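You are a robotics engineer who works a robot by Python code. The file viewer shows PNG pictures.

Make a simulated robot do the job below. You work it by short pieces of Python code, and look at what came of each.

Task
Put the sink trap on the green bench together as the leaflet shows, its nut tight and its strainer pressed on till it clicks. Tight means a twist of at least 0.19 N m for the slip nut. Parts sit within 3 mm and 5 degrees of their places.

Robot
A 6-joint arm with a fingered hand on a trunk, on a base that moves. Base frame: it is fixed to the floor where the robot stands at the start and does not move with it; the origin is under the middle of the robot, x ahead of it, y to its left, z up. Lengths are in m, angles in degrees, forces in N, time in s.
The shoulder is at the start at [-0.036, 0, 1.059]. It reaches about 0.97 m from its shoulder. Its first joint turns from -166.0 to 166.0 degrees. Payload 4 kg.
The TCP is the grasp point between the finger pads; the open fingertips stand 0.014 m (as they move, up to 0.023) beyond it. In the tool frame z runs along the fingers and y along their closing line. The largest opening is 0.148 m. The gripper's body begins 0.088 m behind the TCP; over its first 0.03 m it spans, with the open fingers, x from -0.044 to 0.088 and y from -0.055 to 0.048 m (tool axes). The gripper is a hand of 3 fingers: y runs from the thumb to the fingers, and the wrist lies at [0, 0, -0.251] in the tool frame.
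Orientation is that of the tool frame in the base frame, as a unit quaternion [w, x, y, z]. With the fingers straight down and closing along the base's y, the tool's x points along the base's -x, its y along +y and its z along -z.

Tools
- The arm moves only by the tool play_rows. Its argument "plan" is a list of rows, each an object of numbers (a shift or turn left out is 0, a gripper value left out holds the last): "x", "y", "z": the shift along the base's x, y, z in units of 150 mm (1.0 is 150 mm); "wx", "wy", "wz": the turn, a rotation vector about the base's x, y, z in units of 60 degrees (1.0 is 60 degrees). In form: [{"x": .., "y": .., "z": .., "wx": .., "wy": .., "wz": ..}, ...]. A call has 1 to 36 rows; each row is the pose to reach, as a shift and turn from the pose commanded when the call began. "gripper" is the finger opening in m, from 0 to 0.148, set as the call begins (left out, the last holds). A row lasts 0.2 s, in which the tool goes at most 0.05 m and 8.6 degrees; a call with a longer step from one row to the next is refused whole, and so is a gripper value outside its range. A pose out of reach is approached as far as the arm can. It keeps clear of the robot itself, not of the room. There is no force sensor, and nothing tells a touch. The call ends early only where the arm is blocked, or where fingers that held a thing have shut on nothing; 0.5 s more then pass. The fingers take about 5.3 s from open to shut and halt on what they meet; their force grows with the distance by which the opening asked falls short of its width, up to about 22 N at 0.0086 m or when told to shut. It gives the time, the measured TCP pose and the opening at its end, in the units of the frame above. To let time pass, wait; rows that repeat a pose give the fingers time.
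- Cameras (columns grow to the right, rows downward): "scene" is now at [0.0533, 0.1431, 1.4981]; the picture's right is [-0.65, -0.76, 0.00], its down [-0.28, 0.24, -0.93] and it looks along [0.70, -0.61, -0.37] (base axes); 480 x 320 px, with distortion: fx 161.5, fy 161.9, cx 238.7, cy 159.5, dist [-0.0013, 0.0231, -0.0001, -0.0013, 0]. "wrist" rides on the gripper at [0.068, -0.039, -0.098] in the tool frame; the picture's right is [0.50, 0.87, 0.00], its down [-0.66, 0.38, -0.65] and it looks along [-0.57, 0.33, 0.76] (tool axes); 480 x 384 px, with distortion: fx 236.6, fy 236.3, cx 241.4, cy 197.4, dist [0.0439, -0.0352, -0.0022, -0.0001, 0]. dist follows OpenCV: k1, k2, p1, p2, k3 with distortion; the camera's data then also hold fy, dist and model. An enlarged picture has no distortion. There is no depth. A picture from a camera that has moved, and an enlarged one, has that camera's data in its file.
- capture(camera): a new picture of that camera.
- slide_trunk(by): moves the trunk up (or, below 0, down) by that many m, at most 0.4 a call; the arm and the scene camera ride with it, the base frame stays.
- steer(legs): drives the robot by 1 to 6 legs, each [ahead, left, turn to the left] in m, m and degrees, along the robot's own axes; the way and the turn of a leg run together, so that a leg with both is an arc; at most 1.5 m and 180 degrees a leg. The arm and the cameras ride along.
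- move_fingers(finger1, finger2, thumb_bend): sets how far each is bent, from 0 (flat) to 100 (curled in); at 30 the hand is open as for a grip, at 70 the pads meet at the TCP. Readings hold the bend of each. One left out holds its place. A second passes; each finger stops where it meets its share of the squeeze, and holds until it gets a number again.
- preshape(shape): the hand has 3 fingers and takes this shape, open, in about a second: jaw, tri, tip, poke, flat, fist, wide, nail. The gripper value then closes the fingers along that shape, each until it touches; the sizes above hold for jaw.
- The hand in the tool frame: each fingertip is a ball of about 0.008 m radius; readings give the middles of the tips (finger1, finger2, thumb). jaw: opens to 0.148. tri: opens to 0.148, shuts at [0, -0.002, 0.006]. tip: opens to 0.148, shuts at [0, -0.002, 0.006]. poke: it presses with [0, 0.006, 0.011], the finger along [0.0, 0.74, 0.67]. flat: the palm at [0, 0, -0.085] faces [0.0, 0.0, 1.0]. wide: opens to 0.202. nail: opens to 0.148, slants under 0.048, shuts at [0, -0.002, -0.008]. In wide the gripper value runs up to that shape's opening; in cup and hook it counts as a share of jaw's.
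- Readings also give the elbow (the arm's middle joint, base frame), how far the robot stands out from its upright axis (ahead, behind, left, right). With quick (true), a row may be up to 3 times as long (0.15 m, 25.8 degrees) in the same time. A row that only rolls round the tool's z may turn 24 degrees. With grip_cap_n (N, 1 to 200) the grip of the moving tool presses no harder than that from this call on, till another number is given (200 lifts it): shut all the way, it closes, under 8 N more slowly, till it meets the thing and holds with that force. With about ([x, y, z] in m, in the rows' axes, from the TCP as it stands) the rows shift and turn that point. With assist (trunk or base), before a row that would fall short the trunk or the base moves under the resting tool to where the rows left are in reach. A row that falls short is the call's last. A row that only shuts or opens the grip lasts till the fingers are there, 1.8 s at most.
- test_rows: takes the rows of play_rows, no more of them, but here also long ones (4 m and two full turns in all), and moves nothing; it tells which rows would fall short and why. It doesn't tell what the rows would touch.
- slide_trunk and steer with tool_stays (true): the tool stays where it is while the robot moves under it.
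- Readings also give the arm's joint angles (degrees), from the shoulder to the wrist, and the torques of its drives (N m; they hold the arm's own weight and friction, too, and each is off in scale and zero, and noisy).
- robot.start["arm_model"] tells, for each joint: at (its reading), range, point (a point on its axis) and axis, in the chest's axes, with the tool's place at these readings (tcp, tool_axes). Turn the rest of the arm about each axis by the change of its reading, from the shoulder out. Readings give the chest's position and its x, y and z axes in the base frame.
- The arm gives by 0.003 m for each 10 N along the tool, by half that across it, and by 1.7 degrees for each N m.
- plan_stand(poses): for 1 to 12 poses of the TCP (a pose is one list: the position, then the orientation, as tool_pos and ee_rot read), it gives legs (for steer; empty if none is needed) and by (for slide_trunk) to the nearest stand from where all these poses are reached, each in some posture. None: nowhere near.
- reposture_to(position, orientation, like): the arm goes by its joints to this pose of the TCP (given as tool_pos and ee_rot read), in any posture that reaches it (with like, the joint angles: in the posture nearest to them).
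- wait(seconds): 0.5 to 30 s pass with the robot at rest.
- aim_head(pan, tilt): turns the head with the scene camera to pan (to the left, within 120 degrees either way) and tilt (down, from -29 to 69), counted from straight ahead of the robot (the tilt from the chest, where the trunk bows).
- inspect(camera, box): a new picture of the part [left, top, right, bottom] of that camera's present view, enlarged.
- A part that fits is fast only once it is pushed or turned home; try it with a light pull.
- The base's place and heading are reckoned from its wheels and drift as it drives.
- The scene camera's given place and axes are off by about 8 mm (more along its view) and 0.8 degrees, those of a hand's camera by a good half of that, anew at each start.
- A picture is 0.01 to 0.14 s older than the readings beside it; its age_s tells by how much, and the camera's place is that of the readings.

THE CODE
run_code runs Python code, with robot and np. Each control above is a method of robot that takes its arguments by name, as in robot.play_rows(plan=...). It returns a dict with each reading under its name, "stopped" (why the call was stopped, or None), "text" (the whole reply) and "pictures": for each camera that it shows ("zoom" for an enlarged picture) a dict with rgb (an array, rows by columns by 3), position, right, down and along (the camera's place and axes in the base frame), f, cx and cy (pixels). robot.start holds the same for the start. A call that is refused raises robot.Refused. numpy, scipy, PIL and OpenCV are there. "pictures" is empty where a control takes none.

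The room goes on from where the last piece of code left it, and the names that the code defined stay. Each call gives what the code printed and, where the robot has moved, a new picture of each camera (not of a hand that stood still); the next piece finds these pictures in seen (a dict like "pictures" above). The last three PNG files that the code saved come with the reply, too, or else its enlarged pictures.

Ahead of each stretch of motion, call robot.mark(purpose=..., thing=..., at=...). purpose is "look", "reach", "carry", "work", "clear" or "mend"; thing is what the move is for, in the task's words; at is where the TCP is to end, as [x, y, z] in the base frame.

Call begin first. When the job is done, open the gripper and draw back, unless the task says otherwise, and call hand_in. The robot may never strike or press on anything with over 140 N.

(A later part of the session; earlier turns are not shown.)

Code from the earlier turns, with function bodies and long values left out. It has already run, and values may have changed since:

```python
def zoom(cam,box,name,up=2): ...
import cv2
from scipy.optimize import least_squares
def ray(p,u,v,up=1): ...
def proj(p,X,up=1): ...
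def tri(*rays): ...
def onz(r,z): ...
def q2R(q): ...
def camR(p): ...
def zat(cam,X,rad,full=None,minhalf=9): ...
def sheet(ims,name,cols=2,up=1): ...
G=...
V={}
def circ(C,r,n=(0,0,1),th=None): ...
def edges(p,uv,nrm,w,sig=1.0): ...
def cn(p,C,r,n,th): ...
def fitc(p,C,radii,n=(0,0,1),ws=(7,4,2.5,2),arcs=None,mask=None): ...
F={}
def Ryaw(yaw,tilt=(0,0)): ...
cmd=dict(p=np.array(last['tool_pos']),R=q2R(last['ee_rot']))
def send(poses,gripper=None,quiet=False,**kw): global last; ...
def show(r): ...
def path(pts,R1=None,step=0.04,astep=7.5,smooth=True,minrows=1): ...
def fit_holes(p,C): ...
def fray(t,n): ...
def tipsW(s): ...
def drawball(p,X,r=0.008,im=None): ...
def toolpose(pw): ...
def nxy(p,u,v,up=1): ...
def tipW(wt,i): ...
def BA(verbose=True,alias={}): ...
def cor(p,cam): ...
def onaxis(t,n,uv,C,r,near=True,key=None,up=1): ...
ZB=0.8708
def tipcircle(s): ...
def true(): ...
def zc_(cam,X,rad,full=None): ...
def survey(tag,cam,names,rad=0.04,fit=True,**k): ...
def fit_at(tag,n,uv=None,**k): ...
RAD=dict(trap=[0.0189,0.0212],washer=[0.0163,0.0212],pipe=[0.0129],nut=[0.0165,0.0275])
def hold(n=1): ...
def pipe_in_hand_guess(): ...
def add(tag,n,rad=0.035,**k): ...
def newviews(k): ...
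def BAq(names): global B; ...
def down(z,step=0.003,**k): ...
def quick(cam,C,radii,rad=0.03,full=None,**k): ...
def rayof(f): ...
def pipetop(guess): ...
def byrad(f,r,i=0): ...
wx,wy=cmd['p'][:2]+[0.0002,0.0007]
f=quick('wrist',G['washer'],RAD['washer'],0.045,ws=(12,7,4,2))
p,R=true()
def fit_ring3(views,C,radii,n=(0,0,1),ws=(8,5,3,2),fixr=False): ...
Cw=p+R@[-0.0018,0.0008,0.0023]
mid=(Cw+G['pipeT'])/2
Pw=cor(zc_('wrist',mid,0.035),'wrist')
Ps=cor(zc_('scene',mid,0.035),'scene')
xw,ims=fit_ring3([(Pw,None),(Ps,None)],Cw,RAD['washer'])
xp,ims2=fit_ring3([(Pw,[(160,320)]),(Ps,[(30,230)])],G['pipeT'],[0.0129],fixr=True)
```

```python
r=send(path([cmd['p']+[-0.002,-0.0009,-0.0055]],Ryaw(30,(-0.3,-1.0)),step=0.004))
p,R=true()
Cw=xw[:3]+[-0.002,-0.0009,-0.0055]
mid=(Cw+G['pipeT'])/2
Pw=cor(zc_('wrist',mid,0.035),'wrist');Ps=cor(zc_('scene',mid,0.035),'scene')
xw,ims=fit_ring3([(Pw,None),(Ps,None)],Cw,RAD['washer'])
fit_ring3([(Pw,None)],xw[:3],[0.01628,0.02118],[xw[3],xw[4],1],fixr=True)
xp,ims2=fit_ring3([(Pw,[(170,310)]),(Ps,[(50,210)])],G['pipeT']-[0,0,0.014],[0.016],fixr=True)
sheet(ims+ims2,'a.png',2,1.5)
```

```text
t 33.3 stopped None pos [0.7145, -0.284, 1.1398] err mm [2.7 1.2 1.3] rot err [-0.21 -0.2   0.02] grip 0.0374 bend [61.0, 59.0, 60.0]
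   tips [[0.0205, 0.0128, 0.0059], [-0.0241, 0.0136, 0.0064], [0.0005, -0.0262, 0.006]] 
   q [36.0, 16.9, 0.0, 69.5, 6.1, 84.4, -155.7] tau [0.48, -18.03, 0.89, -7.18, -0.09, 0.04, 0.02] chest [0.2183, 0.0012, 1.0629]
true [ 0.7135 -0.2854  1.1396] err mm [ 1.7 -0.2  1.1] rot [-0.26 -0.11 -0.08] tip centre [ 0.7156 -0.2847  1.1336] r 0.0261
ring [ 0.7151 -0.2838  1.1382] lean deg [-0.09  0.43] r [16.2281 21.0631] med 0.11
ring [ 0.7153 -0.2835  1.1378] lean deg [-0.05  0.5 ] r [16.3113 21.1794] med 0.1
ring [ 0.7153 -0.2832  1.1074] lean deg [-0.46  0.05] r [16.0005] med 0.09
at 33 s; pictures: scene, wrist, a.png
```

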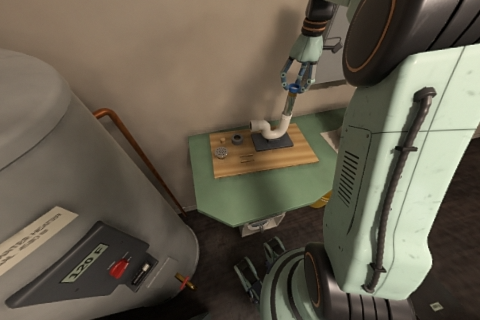

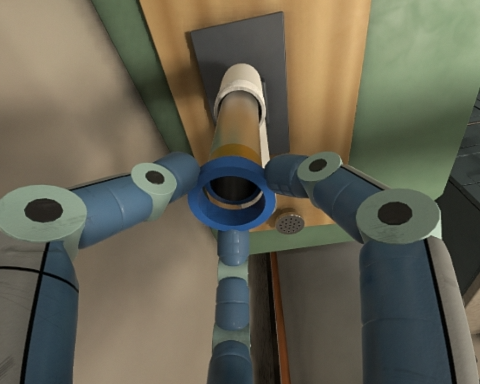

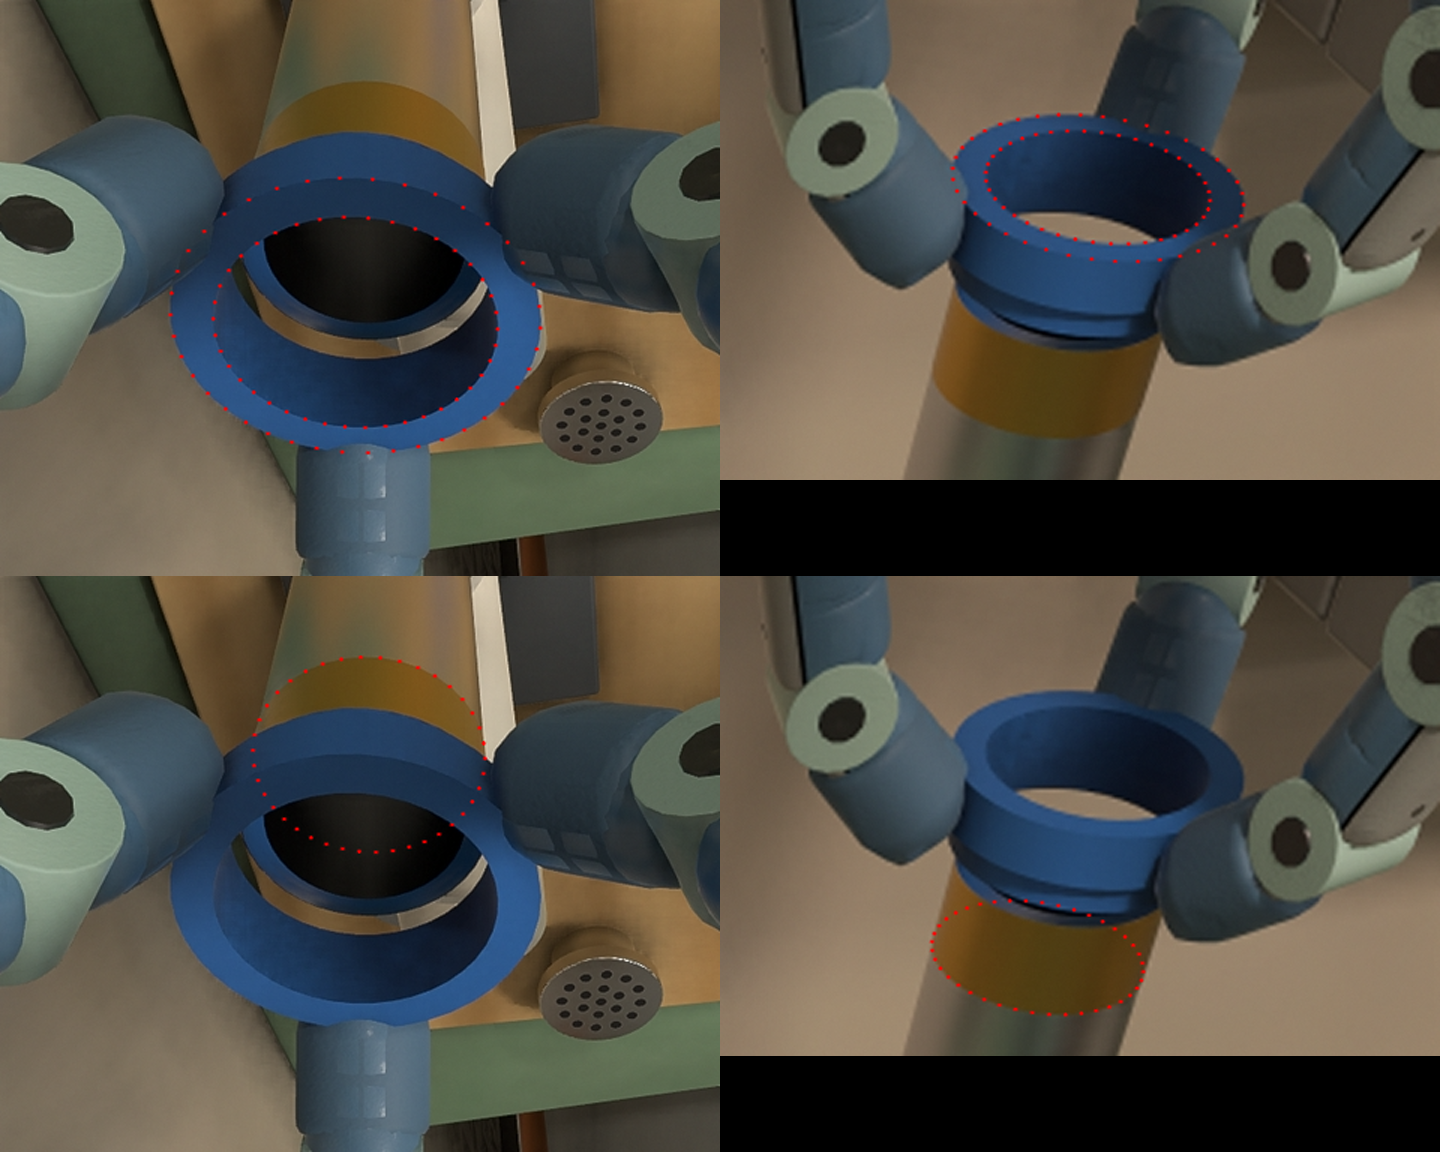

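```python
xy=cmd['p'][:2]+[0.0001,0.0007]; z0=cmd['p'][2]
r=send([(np.array([*xy,z0-d]),cmd['R']) for d in (0.0008,0.002,0.0035,0.005,0.007,0.009)])
p,R=true()
Cw=xw[:3]+[0,0.0007,-0.009]
Pw=cor(zc_('wrist',Cw,0.035),'wrist');Ps=cor(zc_('scene',Cw,0.035),'scene')
xw,ims=fit_ring3([(Pw,None),(Ps,None)],Cw,RAD['washer'])
sheet(ims,'a.png',2,1.5)
```

```text
t 34.9 stopped None pos [0.7131, -0.2847, 1.1293] err mm [ 1.2 -0.2 -0.2] rot err [-0.24 -0.09  0.02] grip 0.0374 bend [61.0, 59.0, 60.0]
   tips [[0.0205, 0.0128, 0.0059], [-0.0241, 0.0136, 0.0064], [0.0005, -0.0262, 0.006]] 
   q [35.9, 16.7, 0.0, 71.4, 6.1, 82.6, -155.8] tau [0.78, -17.83, 0.79, -7.27, -0.07, 0.0, -0.03] chest [0.2184, 0.0011, 1.0629]
true [ 0.713  -0.2851  1.1287] err mm [ 1.1 -0.6 -0.8] rot [-0.18 -0.11  0.03] tip centre [ 0.715  -0.2843  1.1226] r 0.0261
ring [ 0.7143 -0.2839  1.1278] lean deg [-0.11  0.46] r [16.1277 20.9334] med 0.28
at 35 s; pictures: scene, wrist, a.png
```

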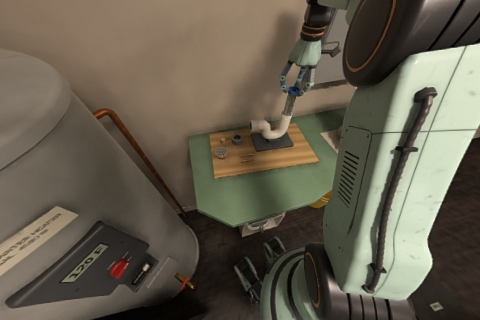

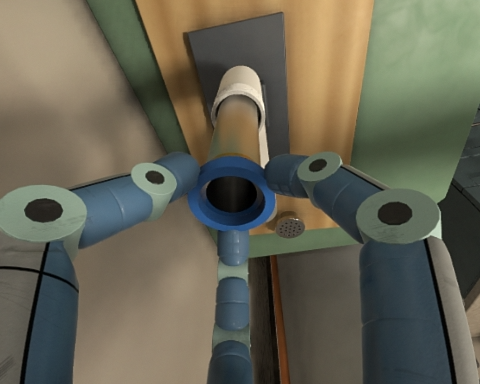

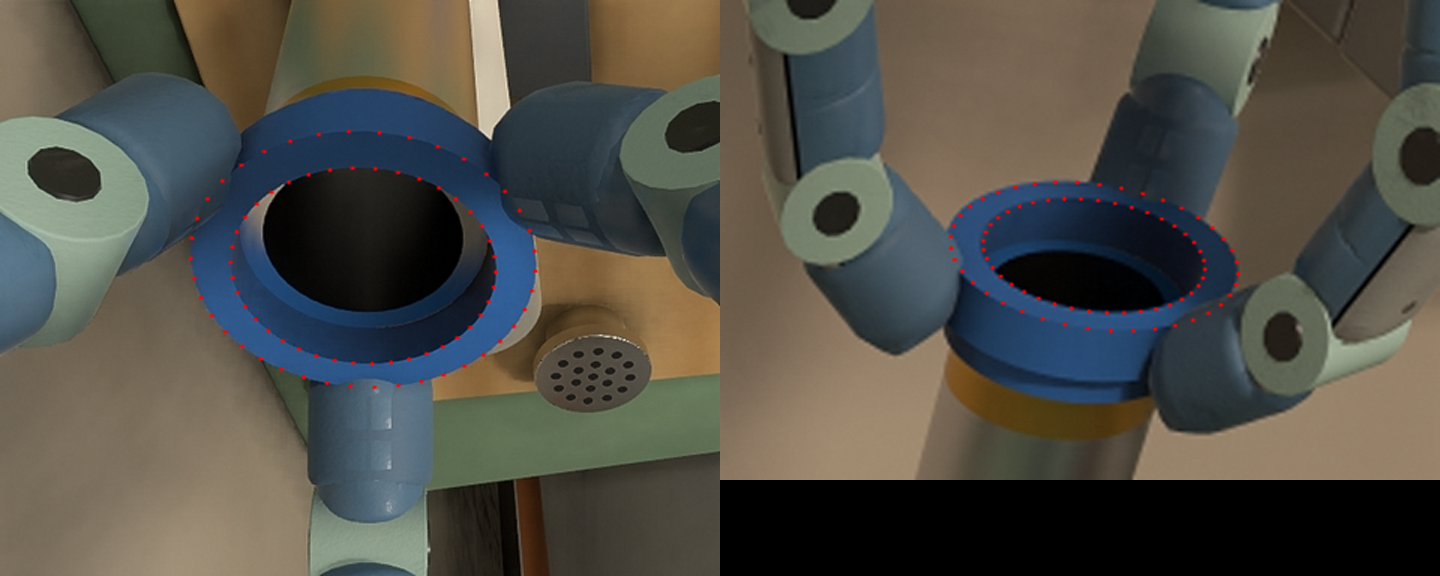

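```python
xy=cmd['p'][:2]+[0.0006,0.0005]
r=send([(np.array([*xy,z]),cmd['R']) for z in (1.124,1.115,1.103,1.09,1.077,1.065,1.055,1.048,1.043,1.040,1.0375)])
p,R=true()
Cw=np.array([0.7152,-0.2834,1.036])
Pw=cor(zc_('wrist',Cw,0.04),'wrist');Ps=cor(zc_('scene',Cw,0.035),'scene')
xw,ims=fit_ring3([(Pw,[(195,285)]),(Ps,[(70,170)])],Cw,[0.0212],fixr=True)
sheet(ims+[Pw,Ps],'a.png',2,1.5)
```

```text
t 37.4 stopped None pos [0.7137, -0.2844, 1.0391] err mm [ 1.2 -0.4  1.6] rot err [-0.35 -0.12  0.02] grip 0.0381 bend [61.0, 59.0, 60.0]
   tips [[0.0205, 0.0128, 0.0059], [-0.0241, 0.0136, 0.0064], [0.0005, -0.0262, 0.006]] 
   q [34.8, 18.6, 0.0, 83.4, 6.3, 68.6, -156.2] tau [0.6, -15.89, 0.71, -5.12, -0.15, -0.05, -0.01] chest [0.2181, 0.0013, 1.063]
true [ 0.7126 -0.2857  1.0402] err mm [ 0.1 -1.7  2.7] rot [-0.2  -0.27 -0.08] tip centre [ 0.7146 -0.2849  1.0341] r 0.0261
ring [ 0.7143 -0.2835  1.0388] lean deg [1.65 0.87] r [21.2] med 0.15
at 37 s; pictures: scene, wrist, a.png
```

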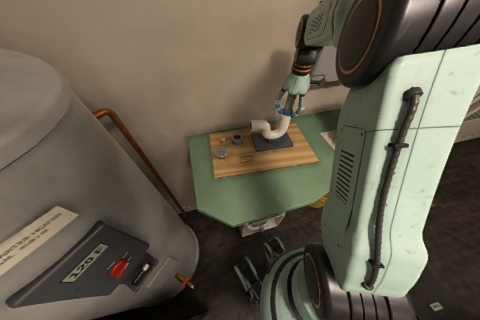

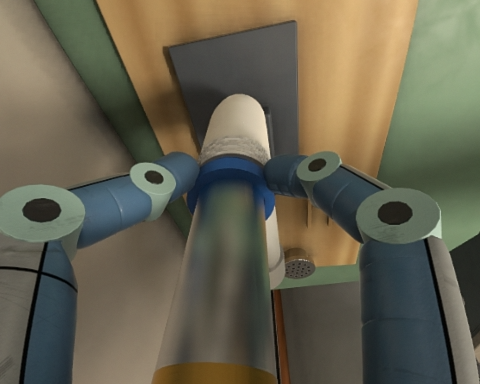

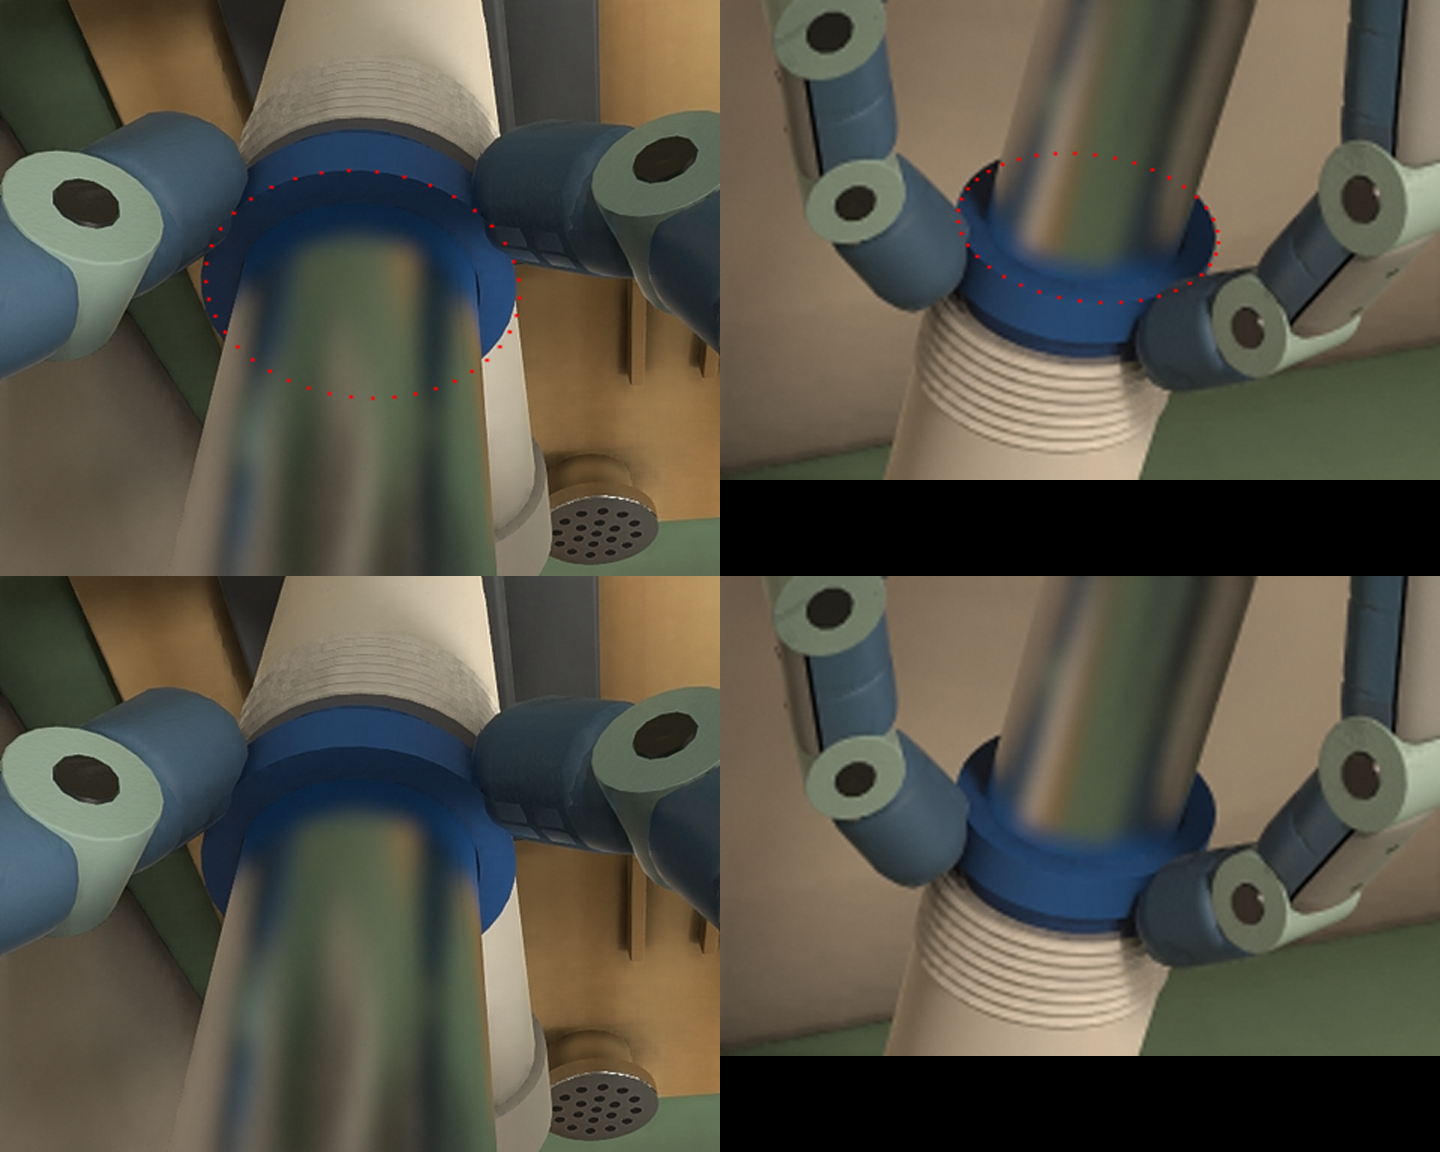

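```python
robot.mark(purpose='work',thing='blue washer',at=[*xy,1.035])
xy=cmd['p'][:2]+[0.0009,0.0004]
r=send([(np.array([*xy,z]),cmd['R']) for z in (1.0365,1.035,1.0335)])
p,R=true()
Cw=np.array([0.7152,-0.2834,1.0365])
Pw=cor(zc_('wrist',Cw,0.04),'wrist');Ps=cor(zc_('scene',Cw,0.035),'scene')
xw,ims=fit_ring3([(Pw,[(195,285)]),(Ps,[(70,170)])],np.r_[Cw[:2],p[2]-0.0013],[0.0212],fixr=True)
sheet(ims+[Pw,Ps],'a.png',2,1.5)
```

```text
t 38.2 stopped None pos [0.7144, -0.2854, 1.0393] err mm [ 1.  -1.8  5.8] rot err [-0.54 -0.29 -0.1 ] grip 0.0389 bend [61.0, 59.0, 60.0]
   tips [[0.0205, 0.0128, 0.0059], [-0.0241, 0.0136, 0.0064], [0.0003, -0.025, 0.0055]] 
   q [34.7, 18.6, 0.0, 83.7, 6.2, 68.1, -156.1] tau [0.16, -13.38, 0.62, -3.72, 0.1, -0.01, -0.02] chest [0.218, 0.0017, 1.0648]
true [ 0.713  -0.2855  1.0382] err mm [-0.4 -1.9  4.7] rot [-0.34 -0.21 -0.07] tip centre [ 0.7146 -0.2841  1.0323] r 0.0256
ring [ 0.7146 -0.283   1.038 ] lean deg [-0.62  4.3 ] r [21.2] med 0.11
at 38 s; pictures: scene, wrist, a.png
```

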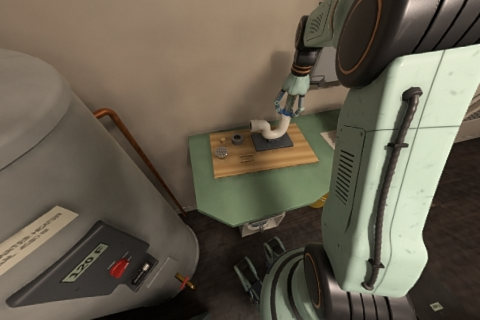

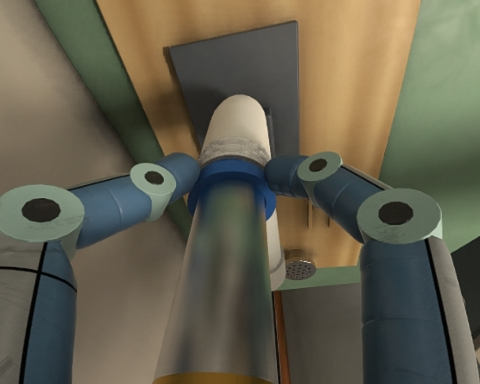

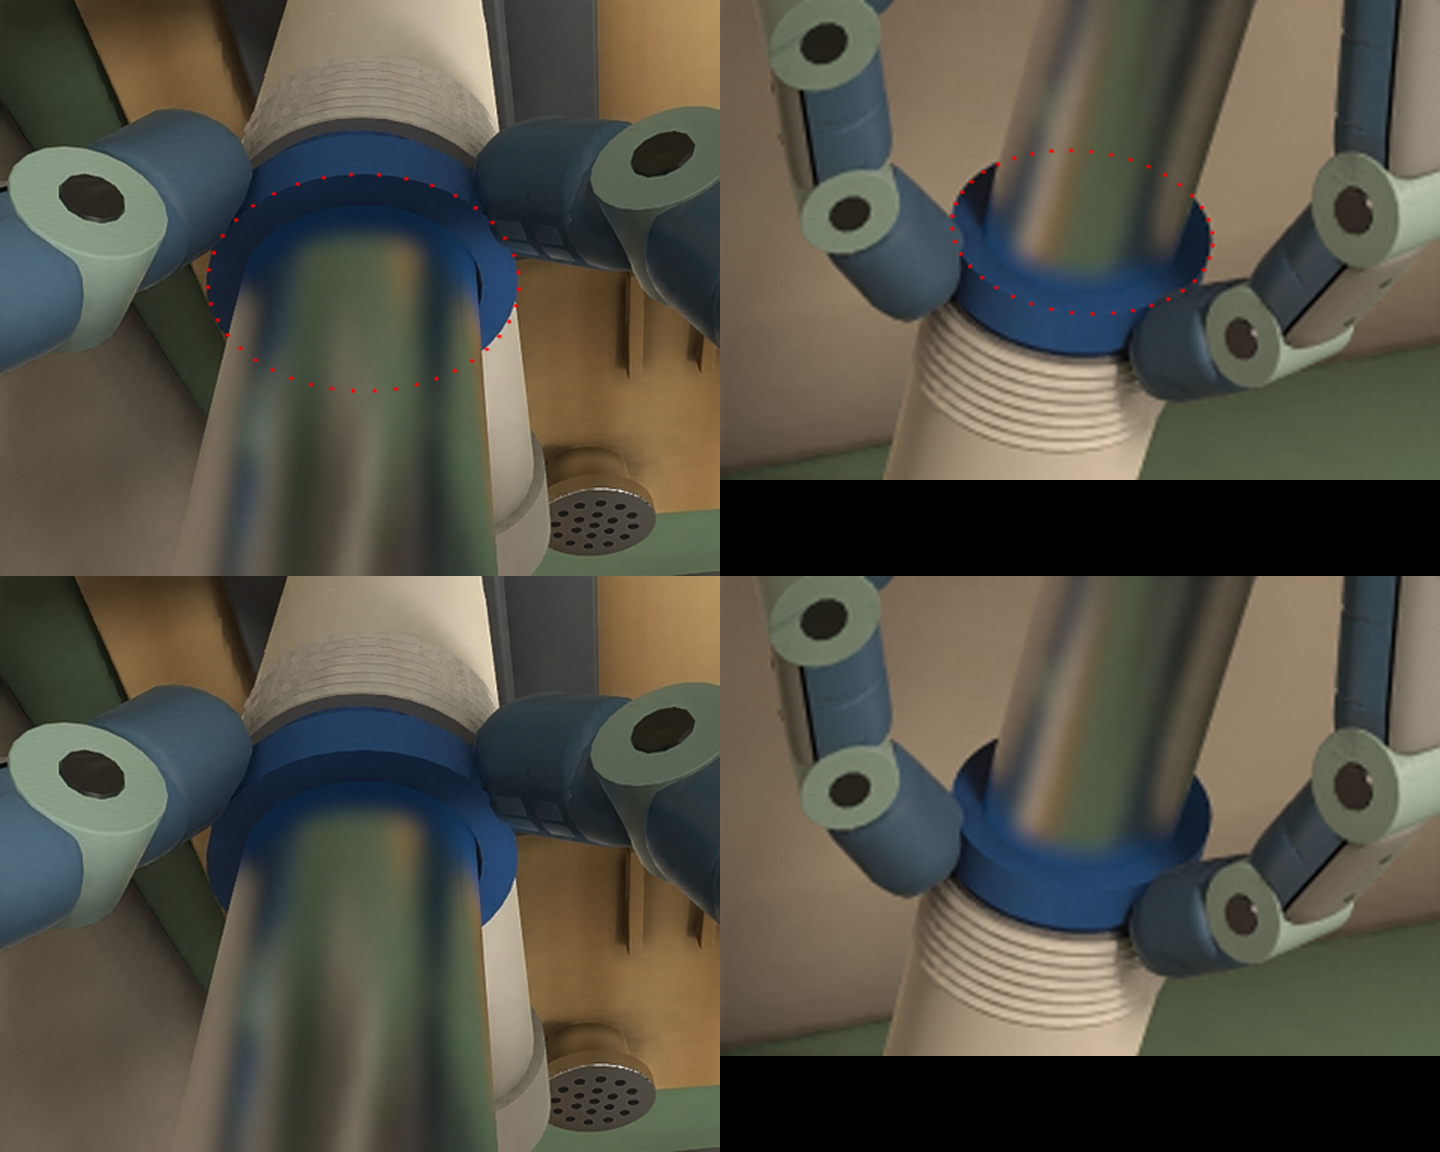

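```python
xy=cmd['p'][:2]+[0.0,0.0004]
r=send([(np.array([*xy,z]),cmd['R']) for z in (1.0365,1.039)])
p,R=true()
Cw=np.array([0.7152,-0.2834,1.0375])
Pw=cor(zc_('wrist',Cw,0.04),'wrist');Ps=cor(zc_('scene',Cw,0.035),'scene')
xw,ims=fit_ring3([(Pw,[(195,285),(110,140),(340,370)]),(Ps,[(70,170),(200,235),(0,35)])],np.r_[Cw[:2],p[2]-0.0013],[0.0212],fixr=True)
sheet(ims+[Pw,Ps],'a.png',2,1.5)
```

```text
t 38.8 stopped None pos [0.7139, -0.2828, 1.0409] err mm [0.5 0.4 1.9] rot err [-0.35 -0.12  0.02] grip 0.0383 bend [61.0, 60.0, 60.0]
   tips [[0.022, 0.013, 0.0057], [-0.0239, 0.0145, 0.0046], [-0.0005, -0.0261, 0.0066]] 
   q [34.7, 18.5, 0.0, 83.4, 6.2, 68.6, -156.0] tau [0.34, -17.26, 0.58, -7.35, 0.11, 0.07, -0.04] chest [0.2185, 0.0014, 1.0647]
true [ 0.7136 -0.2846  1.0398] err mm [ 0.2 -1.4  0.8] rot [-0.24 -0.1  -0.11] tip centre [ 0.7147 -0.2835  1.0342] r 0.0265
ring [ 0.7153 -0.2831  1.0388] lean deg [0.27 3.4 ] r [21.1984] med 0.35
at 39 s; pictures: scene, wrist, a.png
```

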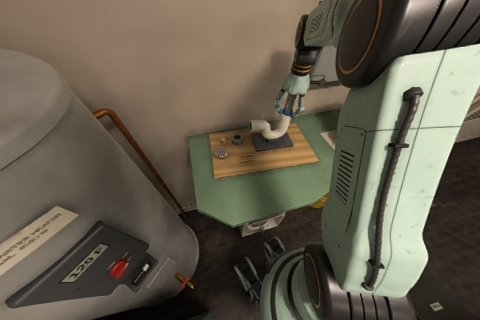

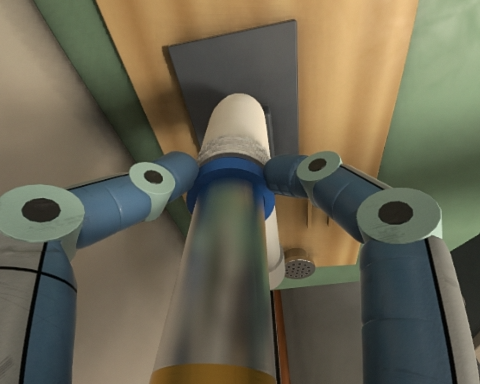

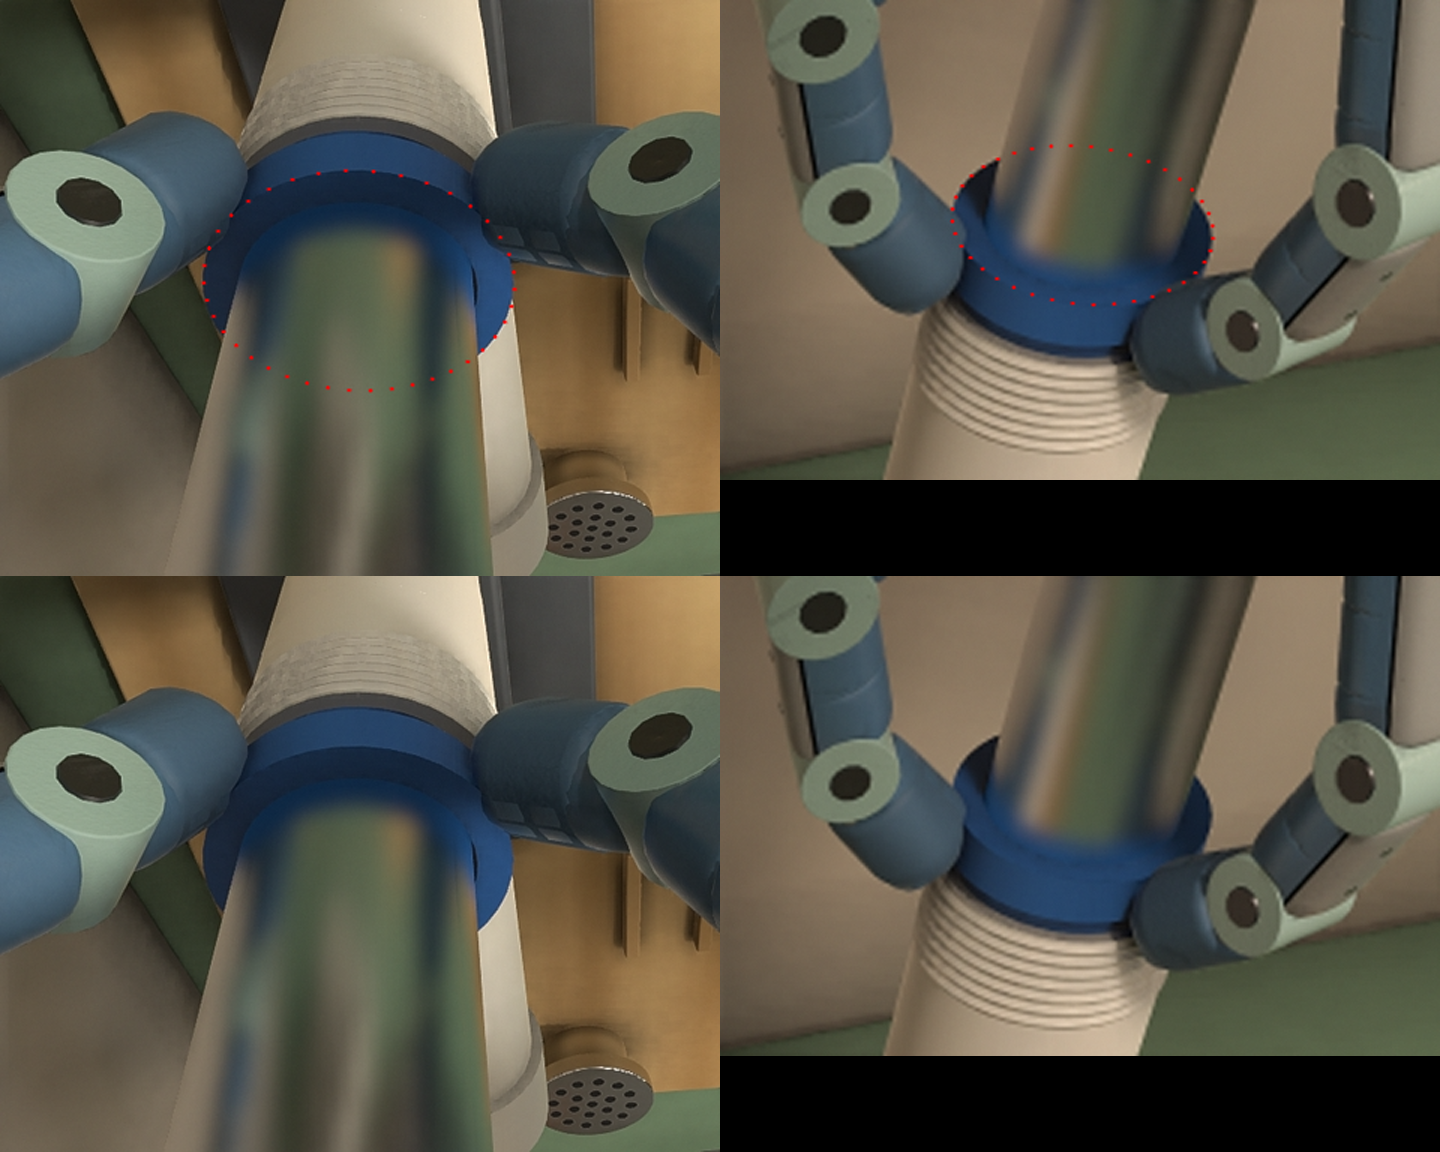

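```python
xy=cmd['p'][:2]+[0.0,0.0008]; Rn=Ryaw(30,(1.7,-1.1))
r=send([(np.array([*xy,1.039]),Rn),(np.array([*xy,1.038]),Rn),(np.array([*xy,1.0365]),Rn),(np.array([*xy,1.035]),Rn)])
p,R=true()
Cw=np.array([0.7152,-0.2834,1.0365])
Pw=cor(zc_('wrist',Cw,0.04),'wrist');Ps=cor(zc_('scene',Cw,0.035),'scene')
xw,ims=fit_ring3([(Pw,[(195,285),(110,140),(340,370)]),(Ps,[(70,170),(200,235),(0,35)])],np.r_[Cw[:2],p[2]-0.0013],[0.0212],fixr=True)
sheet(ims+[Pw,Ps],'a.png',2,1.5)
```

```text
t 39.8 stopped None pos [0.714, -0.2825, 1.0363] err mm [ 0.6 -0.1  1.3] rot err [-0.07 -0.12 -0.1 ] grip 0.0379 bend [61.0, 60.0, 60.0]
   tips [[0.0224, 0.0125, 0.0051], [-0.0224, 0.0143, 0.0049], [-0.0005, -0.0261, 0.0066]] 
   q [35.5, 19.4, 0.0, 82.8, 8.4, 69.7, -157.7] tau [0.24, -17.72, 0.72, -6.8, 0.19, -0.06, -0.01] chest [0.2185, 0.0014, 1.0648]
true [ 0.7128 -0.2835  1.0363] err mm [-0.6 -1.1  1.3] rot [ 0.   -0.22 -0.04] tip centre [ 0.7134 -0.2831  1.0308] r 0.0261
ring [ 0.715  -0.2825  1.0353] lean deg [-0.63 -2.54] r [21.1996] med 0.44
at 40 s; pictures: scene, wrist, a.png
```

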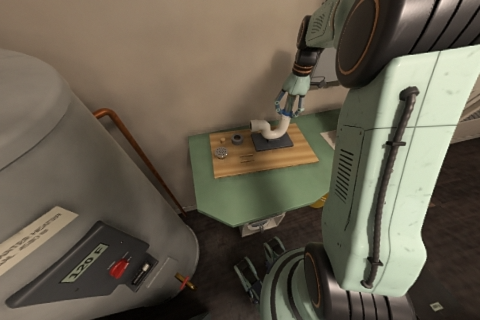

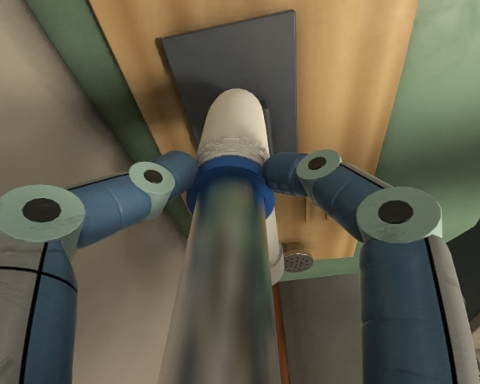

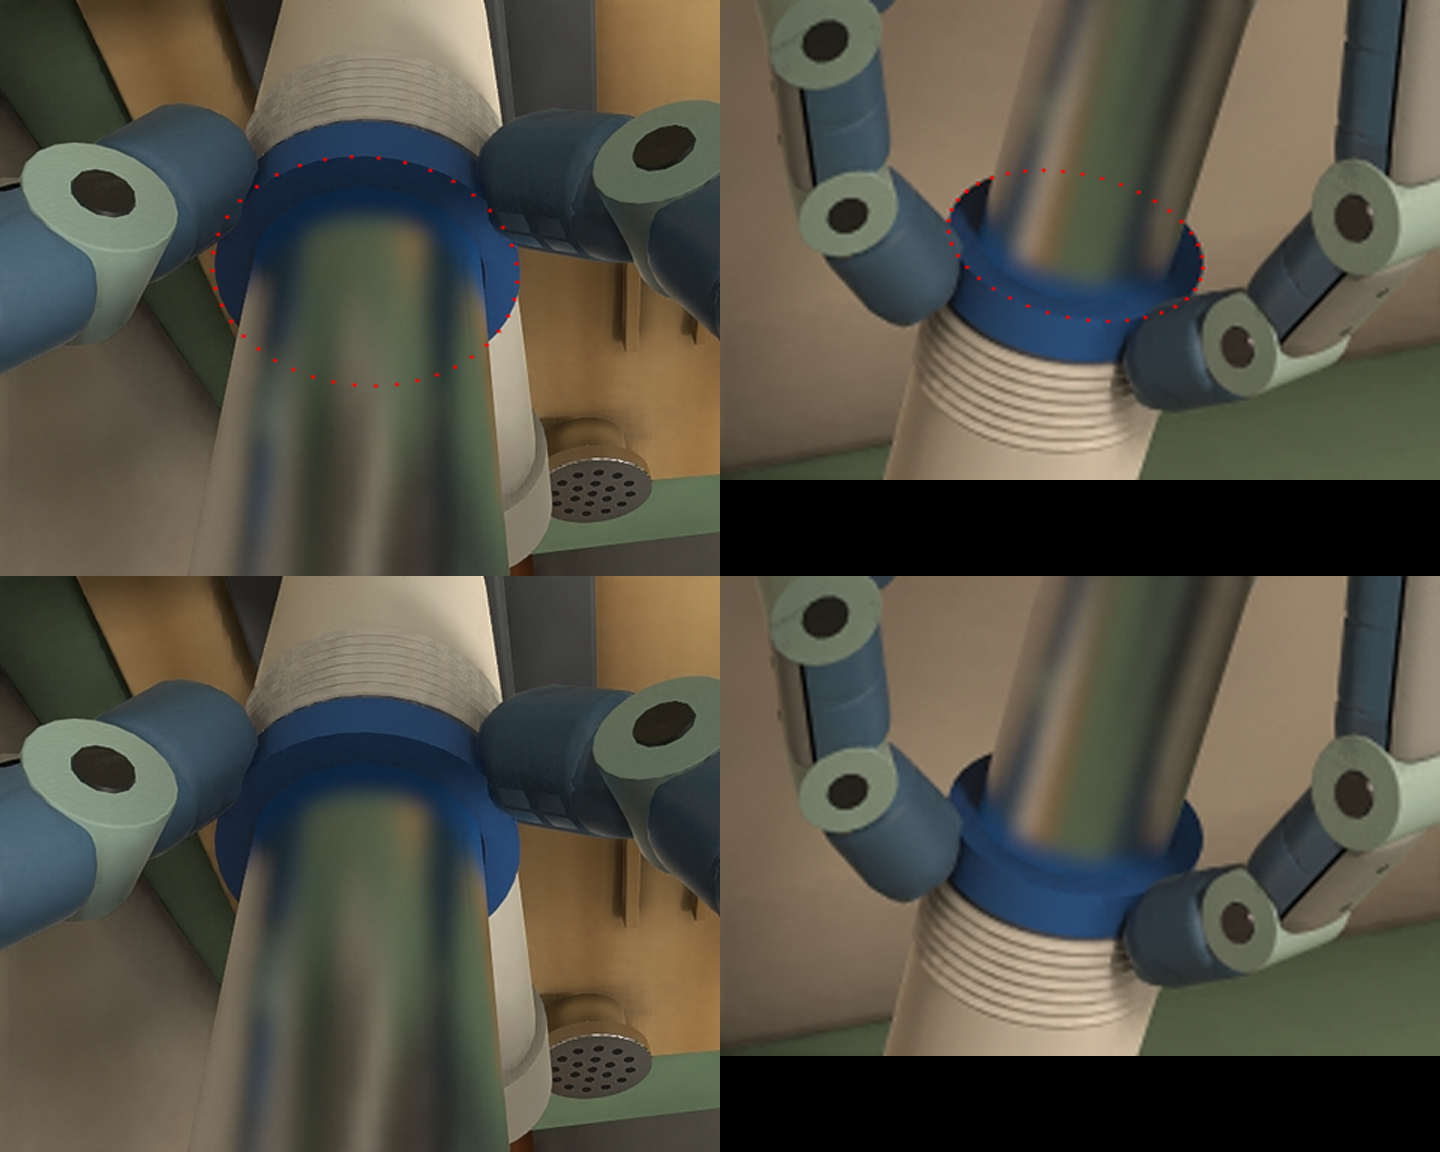

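```python
xy=cmd['p'][:2]+[0.0,-0.0003]; Rn=Ryaw(30,(0.4,-0.7))
r=send([(np.array([*xy,1.0338]),Rn),(np.array([*xy,1.0325]),Rn)])
p,R=true()
Cw=np.array([0.7152,-0.2834,1.0345])
Pw=cor(zc_('wrist',Cw,0.04),'wrist');Ps=cor(zc_('scene',Cw,0.035),'scene')
xw,ims=fit_ring3([(Pw,[(195,285),(110,140),(340,370)]),(Ps,[(70,170),(200,235),(0,35)])],Cw,[0.0212],fixr=True)
sheet(ims,'a.png',2,1.5)
Zo=cor(zc_('scene',[0.78,-0.13,0.94],0.085),'scene')
sheet([Zo],'b.png',1,2.5)
sheet([V['w2']['nut'],V['w2']['all'],V['w1']['nut'],V['w1']['all']],'c.png',2,1.5)
```

```text
t 40.4 stopped None pos [0.7136, -0.2833, 1.0357] err mm [ 0.2 -0.6  3.2] rot err [ 0.08  0.24 -0.09] grip 0.038 bend [61.0, 60.0, 60.0]
   tips [[0.0224, 0.0125, 0.0051], [-0.0224, 0.0143, 0.0049], [-0.0005, -0.0261, 0.0066]] 
   q [34.9, 19.4, 0.0, 82.9, 6.8, 69.3, -156.5] tau [0.33, -16.43, 0.66, -5.57, 0.0, 0.06, -0.02] chest [0.2184, 0.0015, 1.0648]
true [ 0.7133 -0.2833  1.0344] err mm [-0.1 -0.6  1.9] rot [ 0.12  0.13 -0.01] tip centre [ 0.7138 -0.2829  1.0289] r 0.0261
ring [ 0.7149 -0.2828  1.0346] lean deg [-0.34  0.07] r [21.0584] med 0.18
at 40 s; pictures: scene, wrist, a.png, b.png, c.png
```

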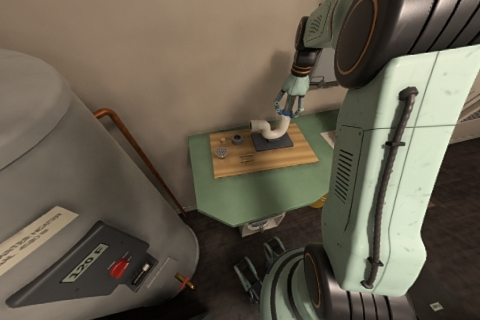

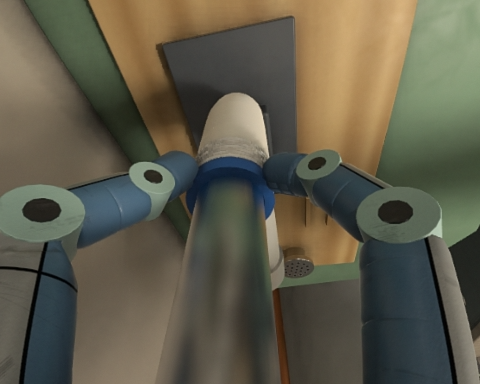

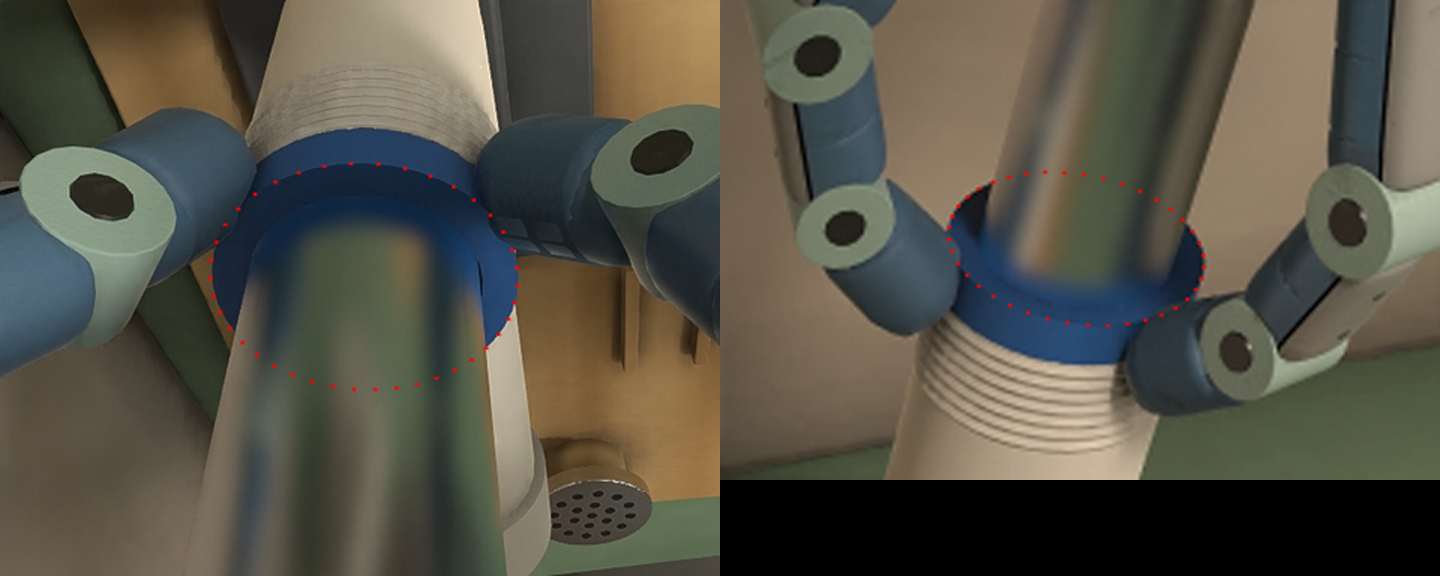

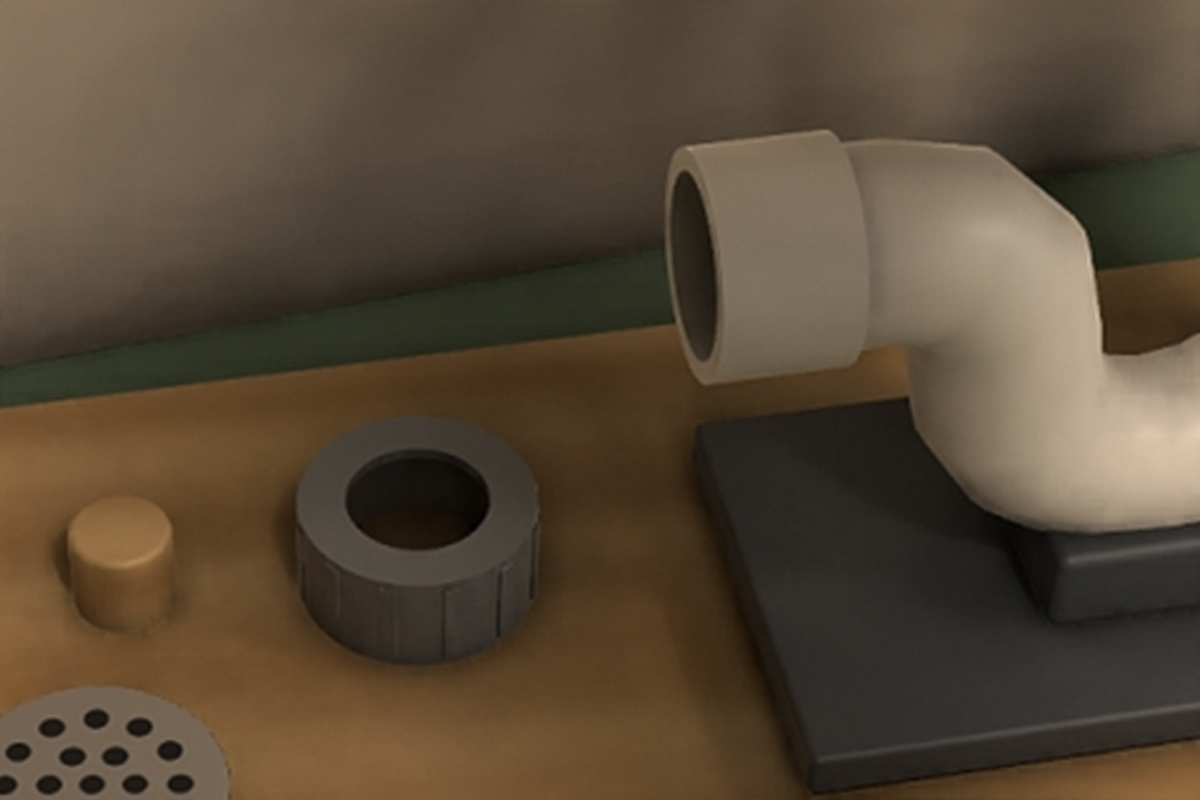

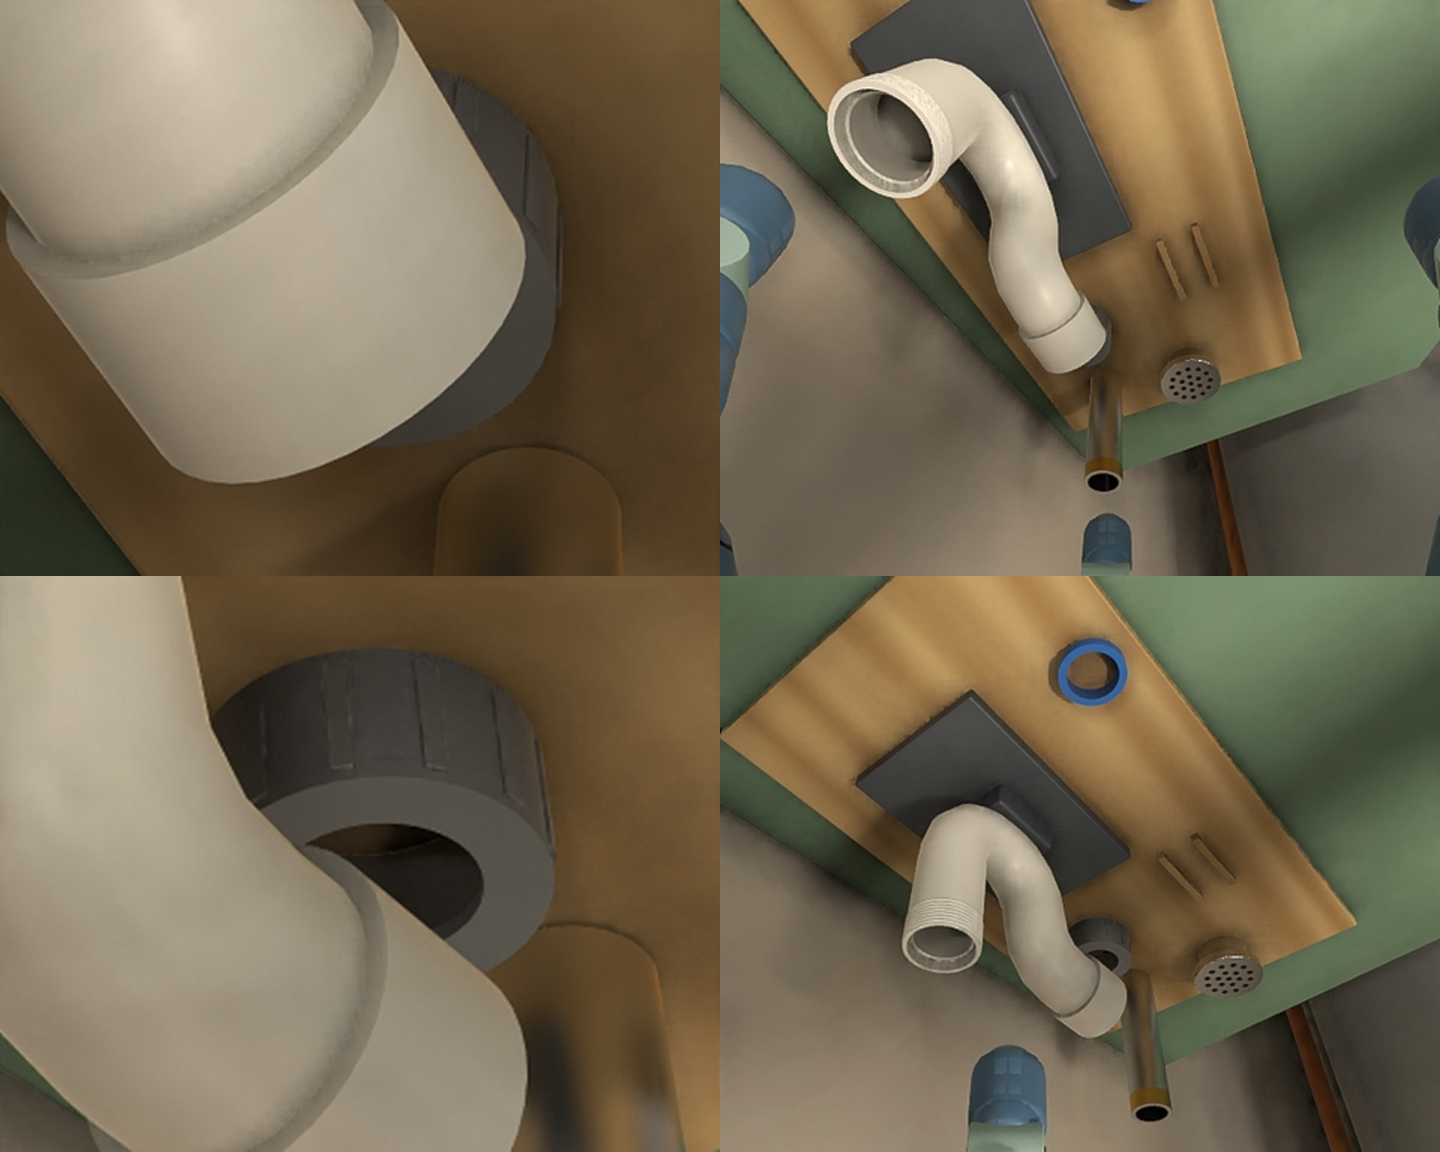

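```python
w2n=cor(V['w2']['nut'],'wrist')
OE,e=tri(ray(Zo,695,265,2.5),ray(w2n,348,350,1.5)); print('outlet end',OE,e)
ax=OE-G['trap']; ax[2]=0; print(np.linalg.norm(ax)); ax/=np.linalg.norm(ax); print(ax,np.degrees(np.arctan2(ax[1],ax[0])))
def draw(p,Xs,im=None,col=(255,0,0)):
    im=p['rgb'].copy() if im is None else im
    for u,v in proj(p,Xs): cv2.circle(im,(int(u*16),int(v*16)),10,col,-1,cv2.LINE_AA,4)
    return im
Xs=np.r_[circ(OE,0.0245,ax)[::3],circ(OE-0.03*ax,0.0245,ax)[::3]]
sheet([draw(Zo,Xs),draw(w2n,Xs),draw(cor(V['w1']['nut'],'wrist'),Xs),draw(cor(V['w7']['pipeT'],'wrist'),Xs)],'a.png',2,1.5)
pc=[onz(ray(Zo,*uv,2.5),ZB+0.012) for uv in [(697,424),(810,760)]]; print('plate',pc, onz(ray(Zo,812,792,2.5),ZB))
PEG=G['pipe'].copy(); print('peg top',tri(ray(Zo,121,530,2.5),(PEG,np.array([0,0,1.]))))
d=G['nut']-OE; print('nut from outlet end: along',d@ax,'across',d@np.array([ax[1],-ax[0],0]),'z',d[2])
Zh=cor(zc_('scene',p+[0,0,0.085],0.115),'scene')
Xs=np.concatenate([circ(p+[0,0,h],rr)[::3] for h,rr in ((0.088,0.04),(0.1,0.048),(0.136,0.04))])
sheet([draw(Zh,Xs)],'b.png',1,2.5)
p4,R4=toolpose(V['w4']['full'])
Xs=np.concatenate([circ(p4+[0,0,h],rr)[::3] for h,rr in ((0.088,0.04),(0.1,0.048))])
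sheet([draw(cor(V['s4']['pipe'],'scene'),Xs)],'c.png',1,2.5)
```

```text
outlet end [ 0.7643 -0.141   0.984 ] [0.0007, 0.0007]
0.1506914820280318
[0.3245 0.9459 0.    ] 71.06741558195044
plate [array([ 0.8115, -0.1813,  0.8828]), array([ 0.7099, -0.1438,  0.8828])] [ 0.71   -0.1458  0.8708]
peg top (array([ 0.8402, -0.0423,  0.8925]), [0.0002, 0.0002])
nut from outlet end: along 0.05066401620222268 across 0.03155995184781877 z -0.08729041841539398
at 40 s; pictures: a.png, b.png, c.png
```

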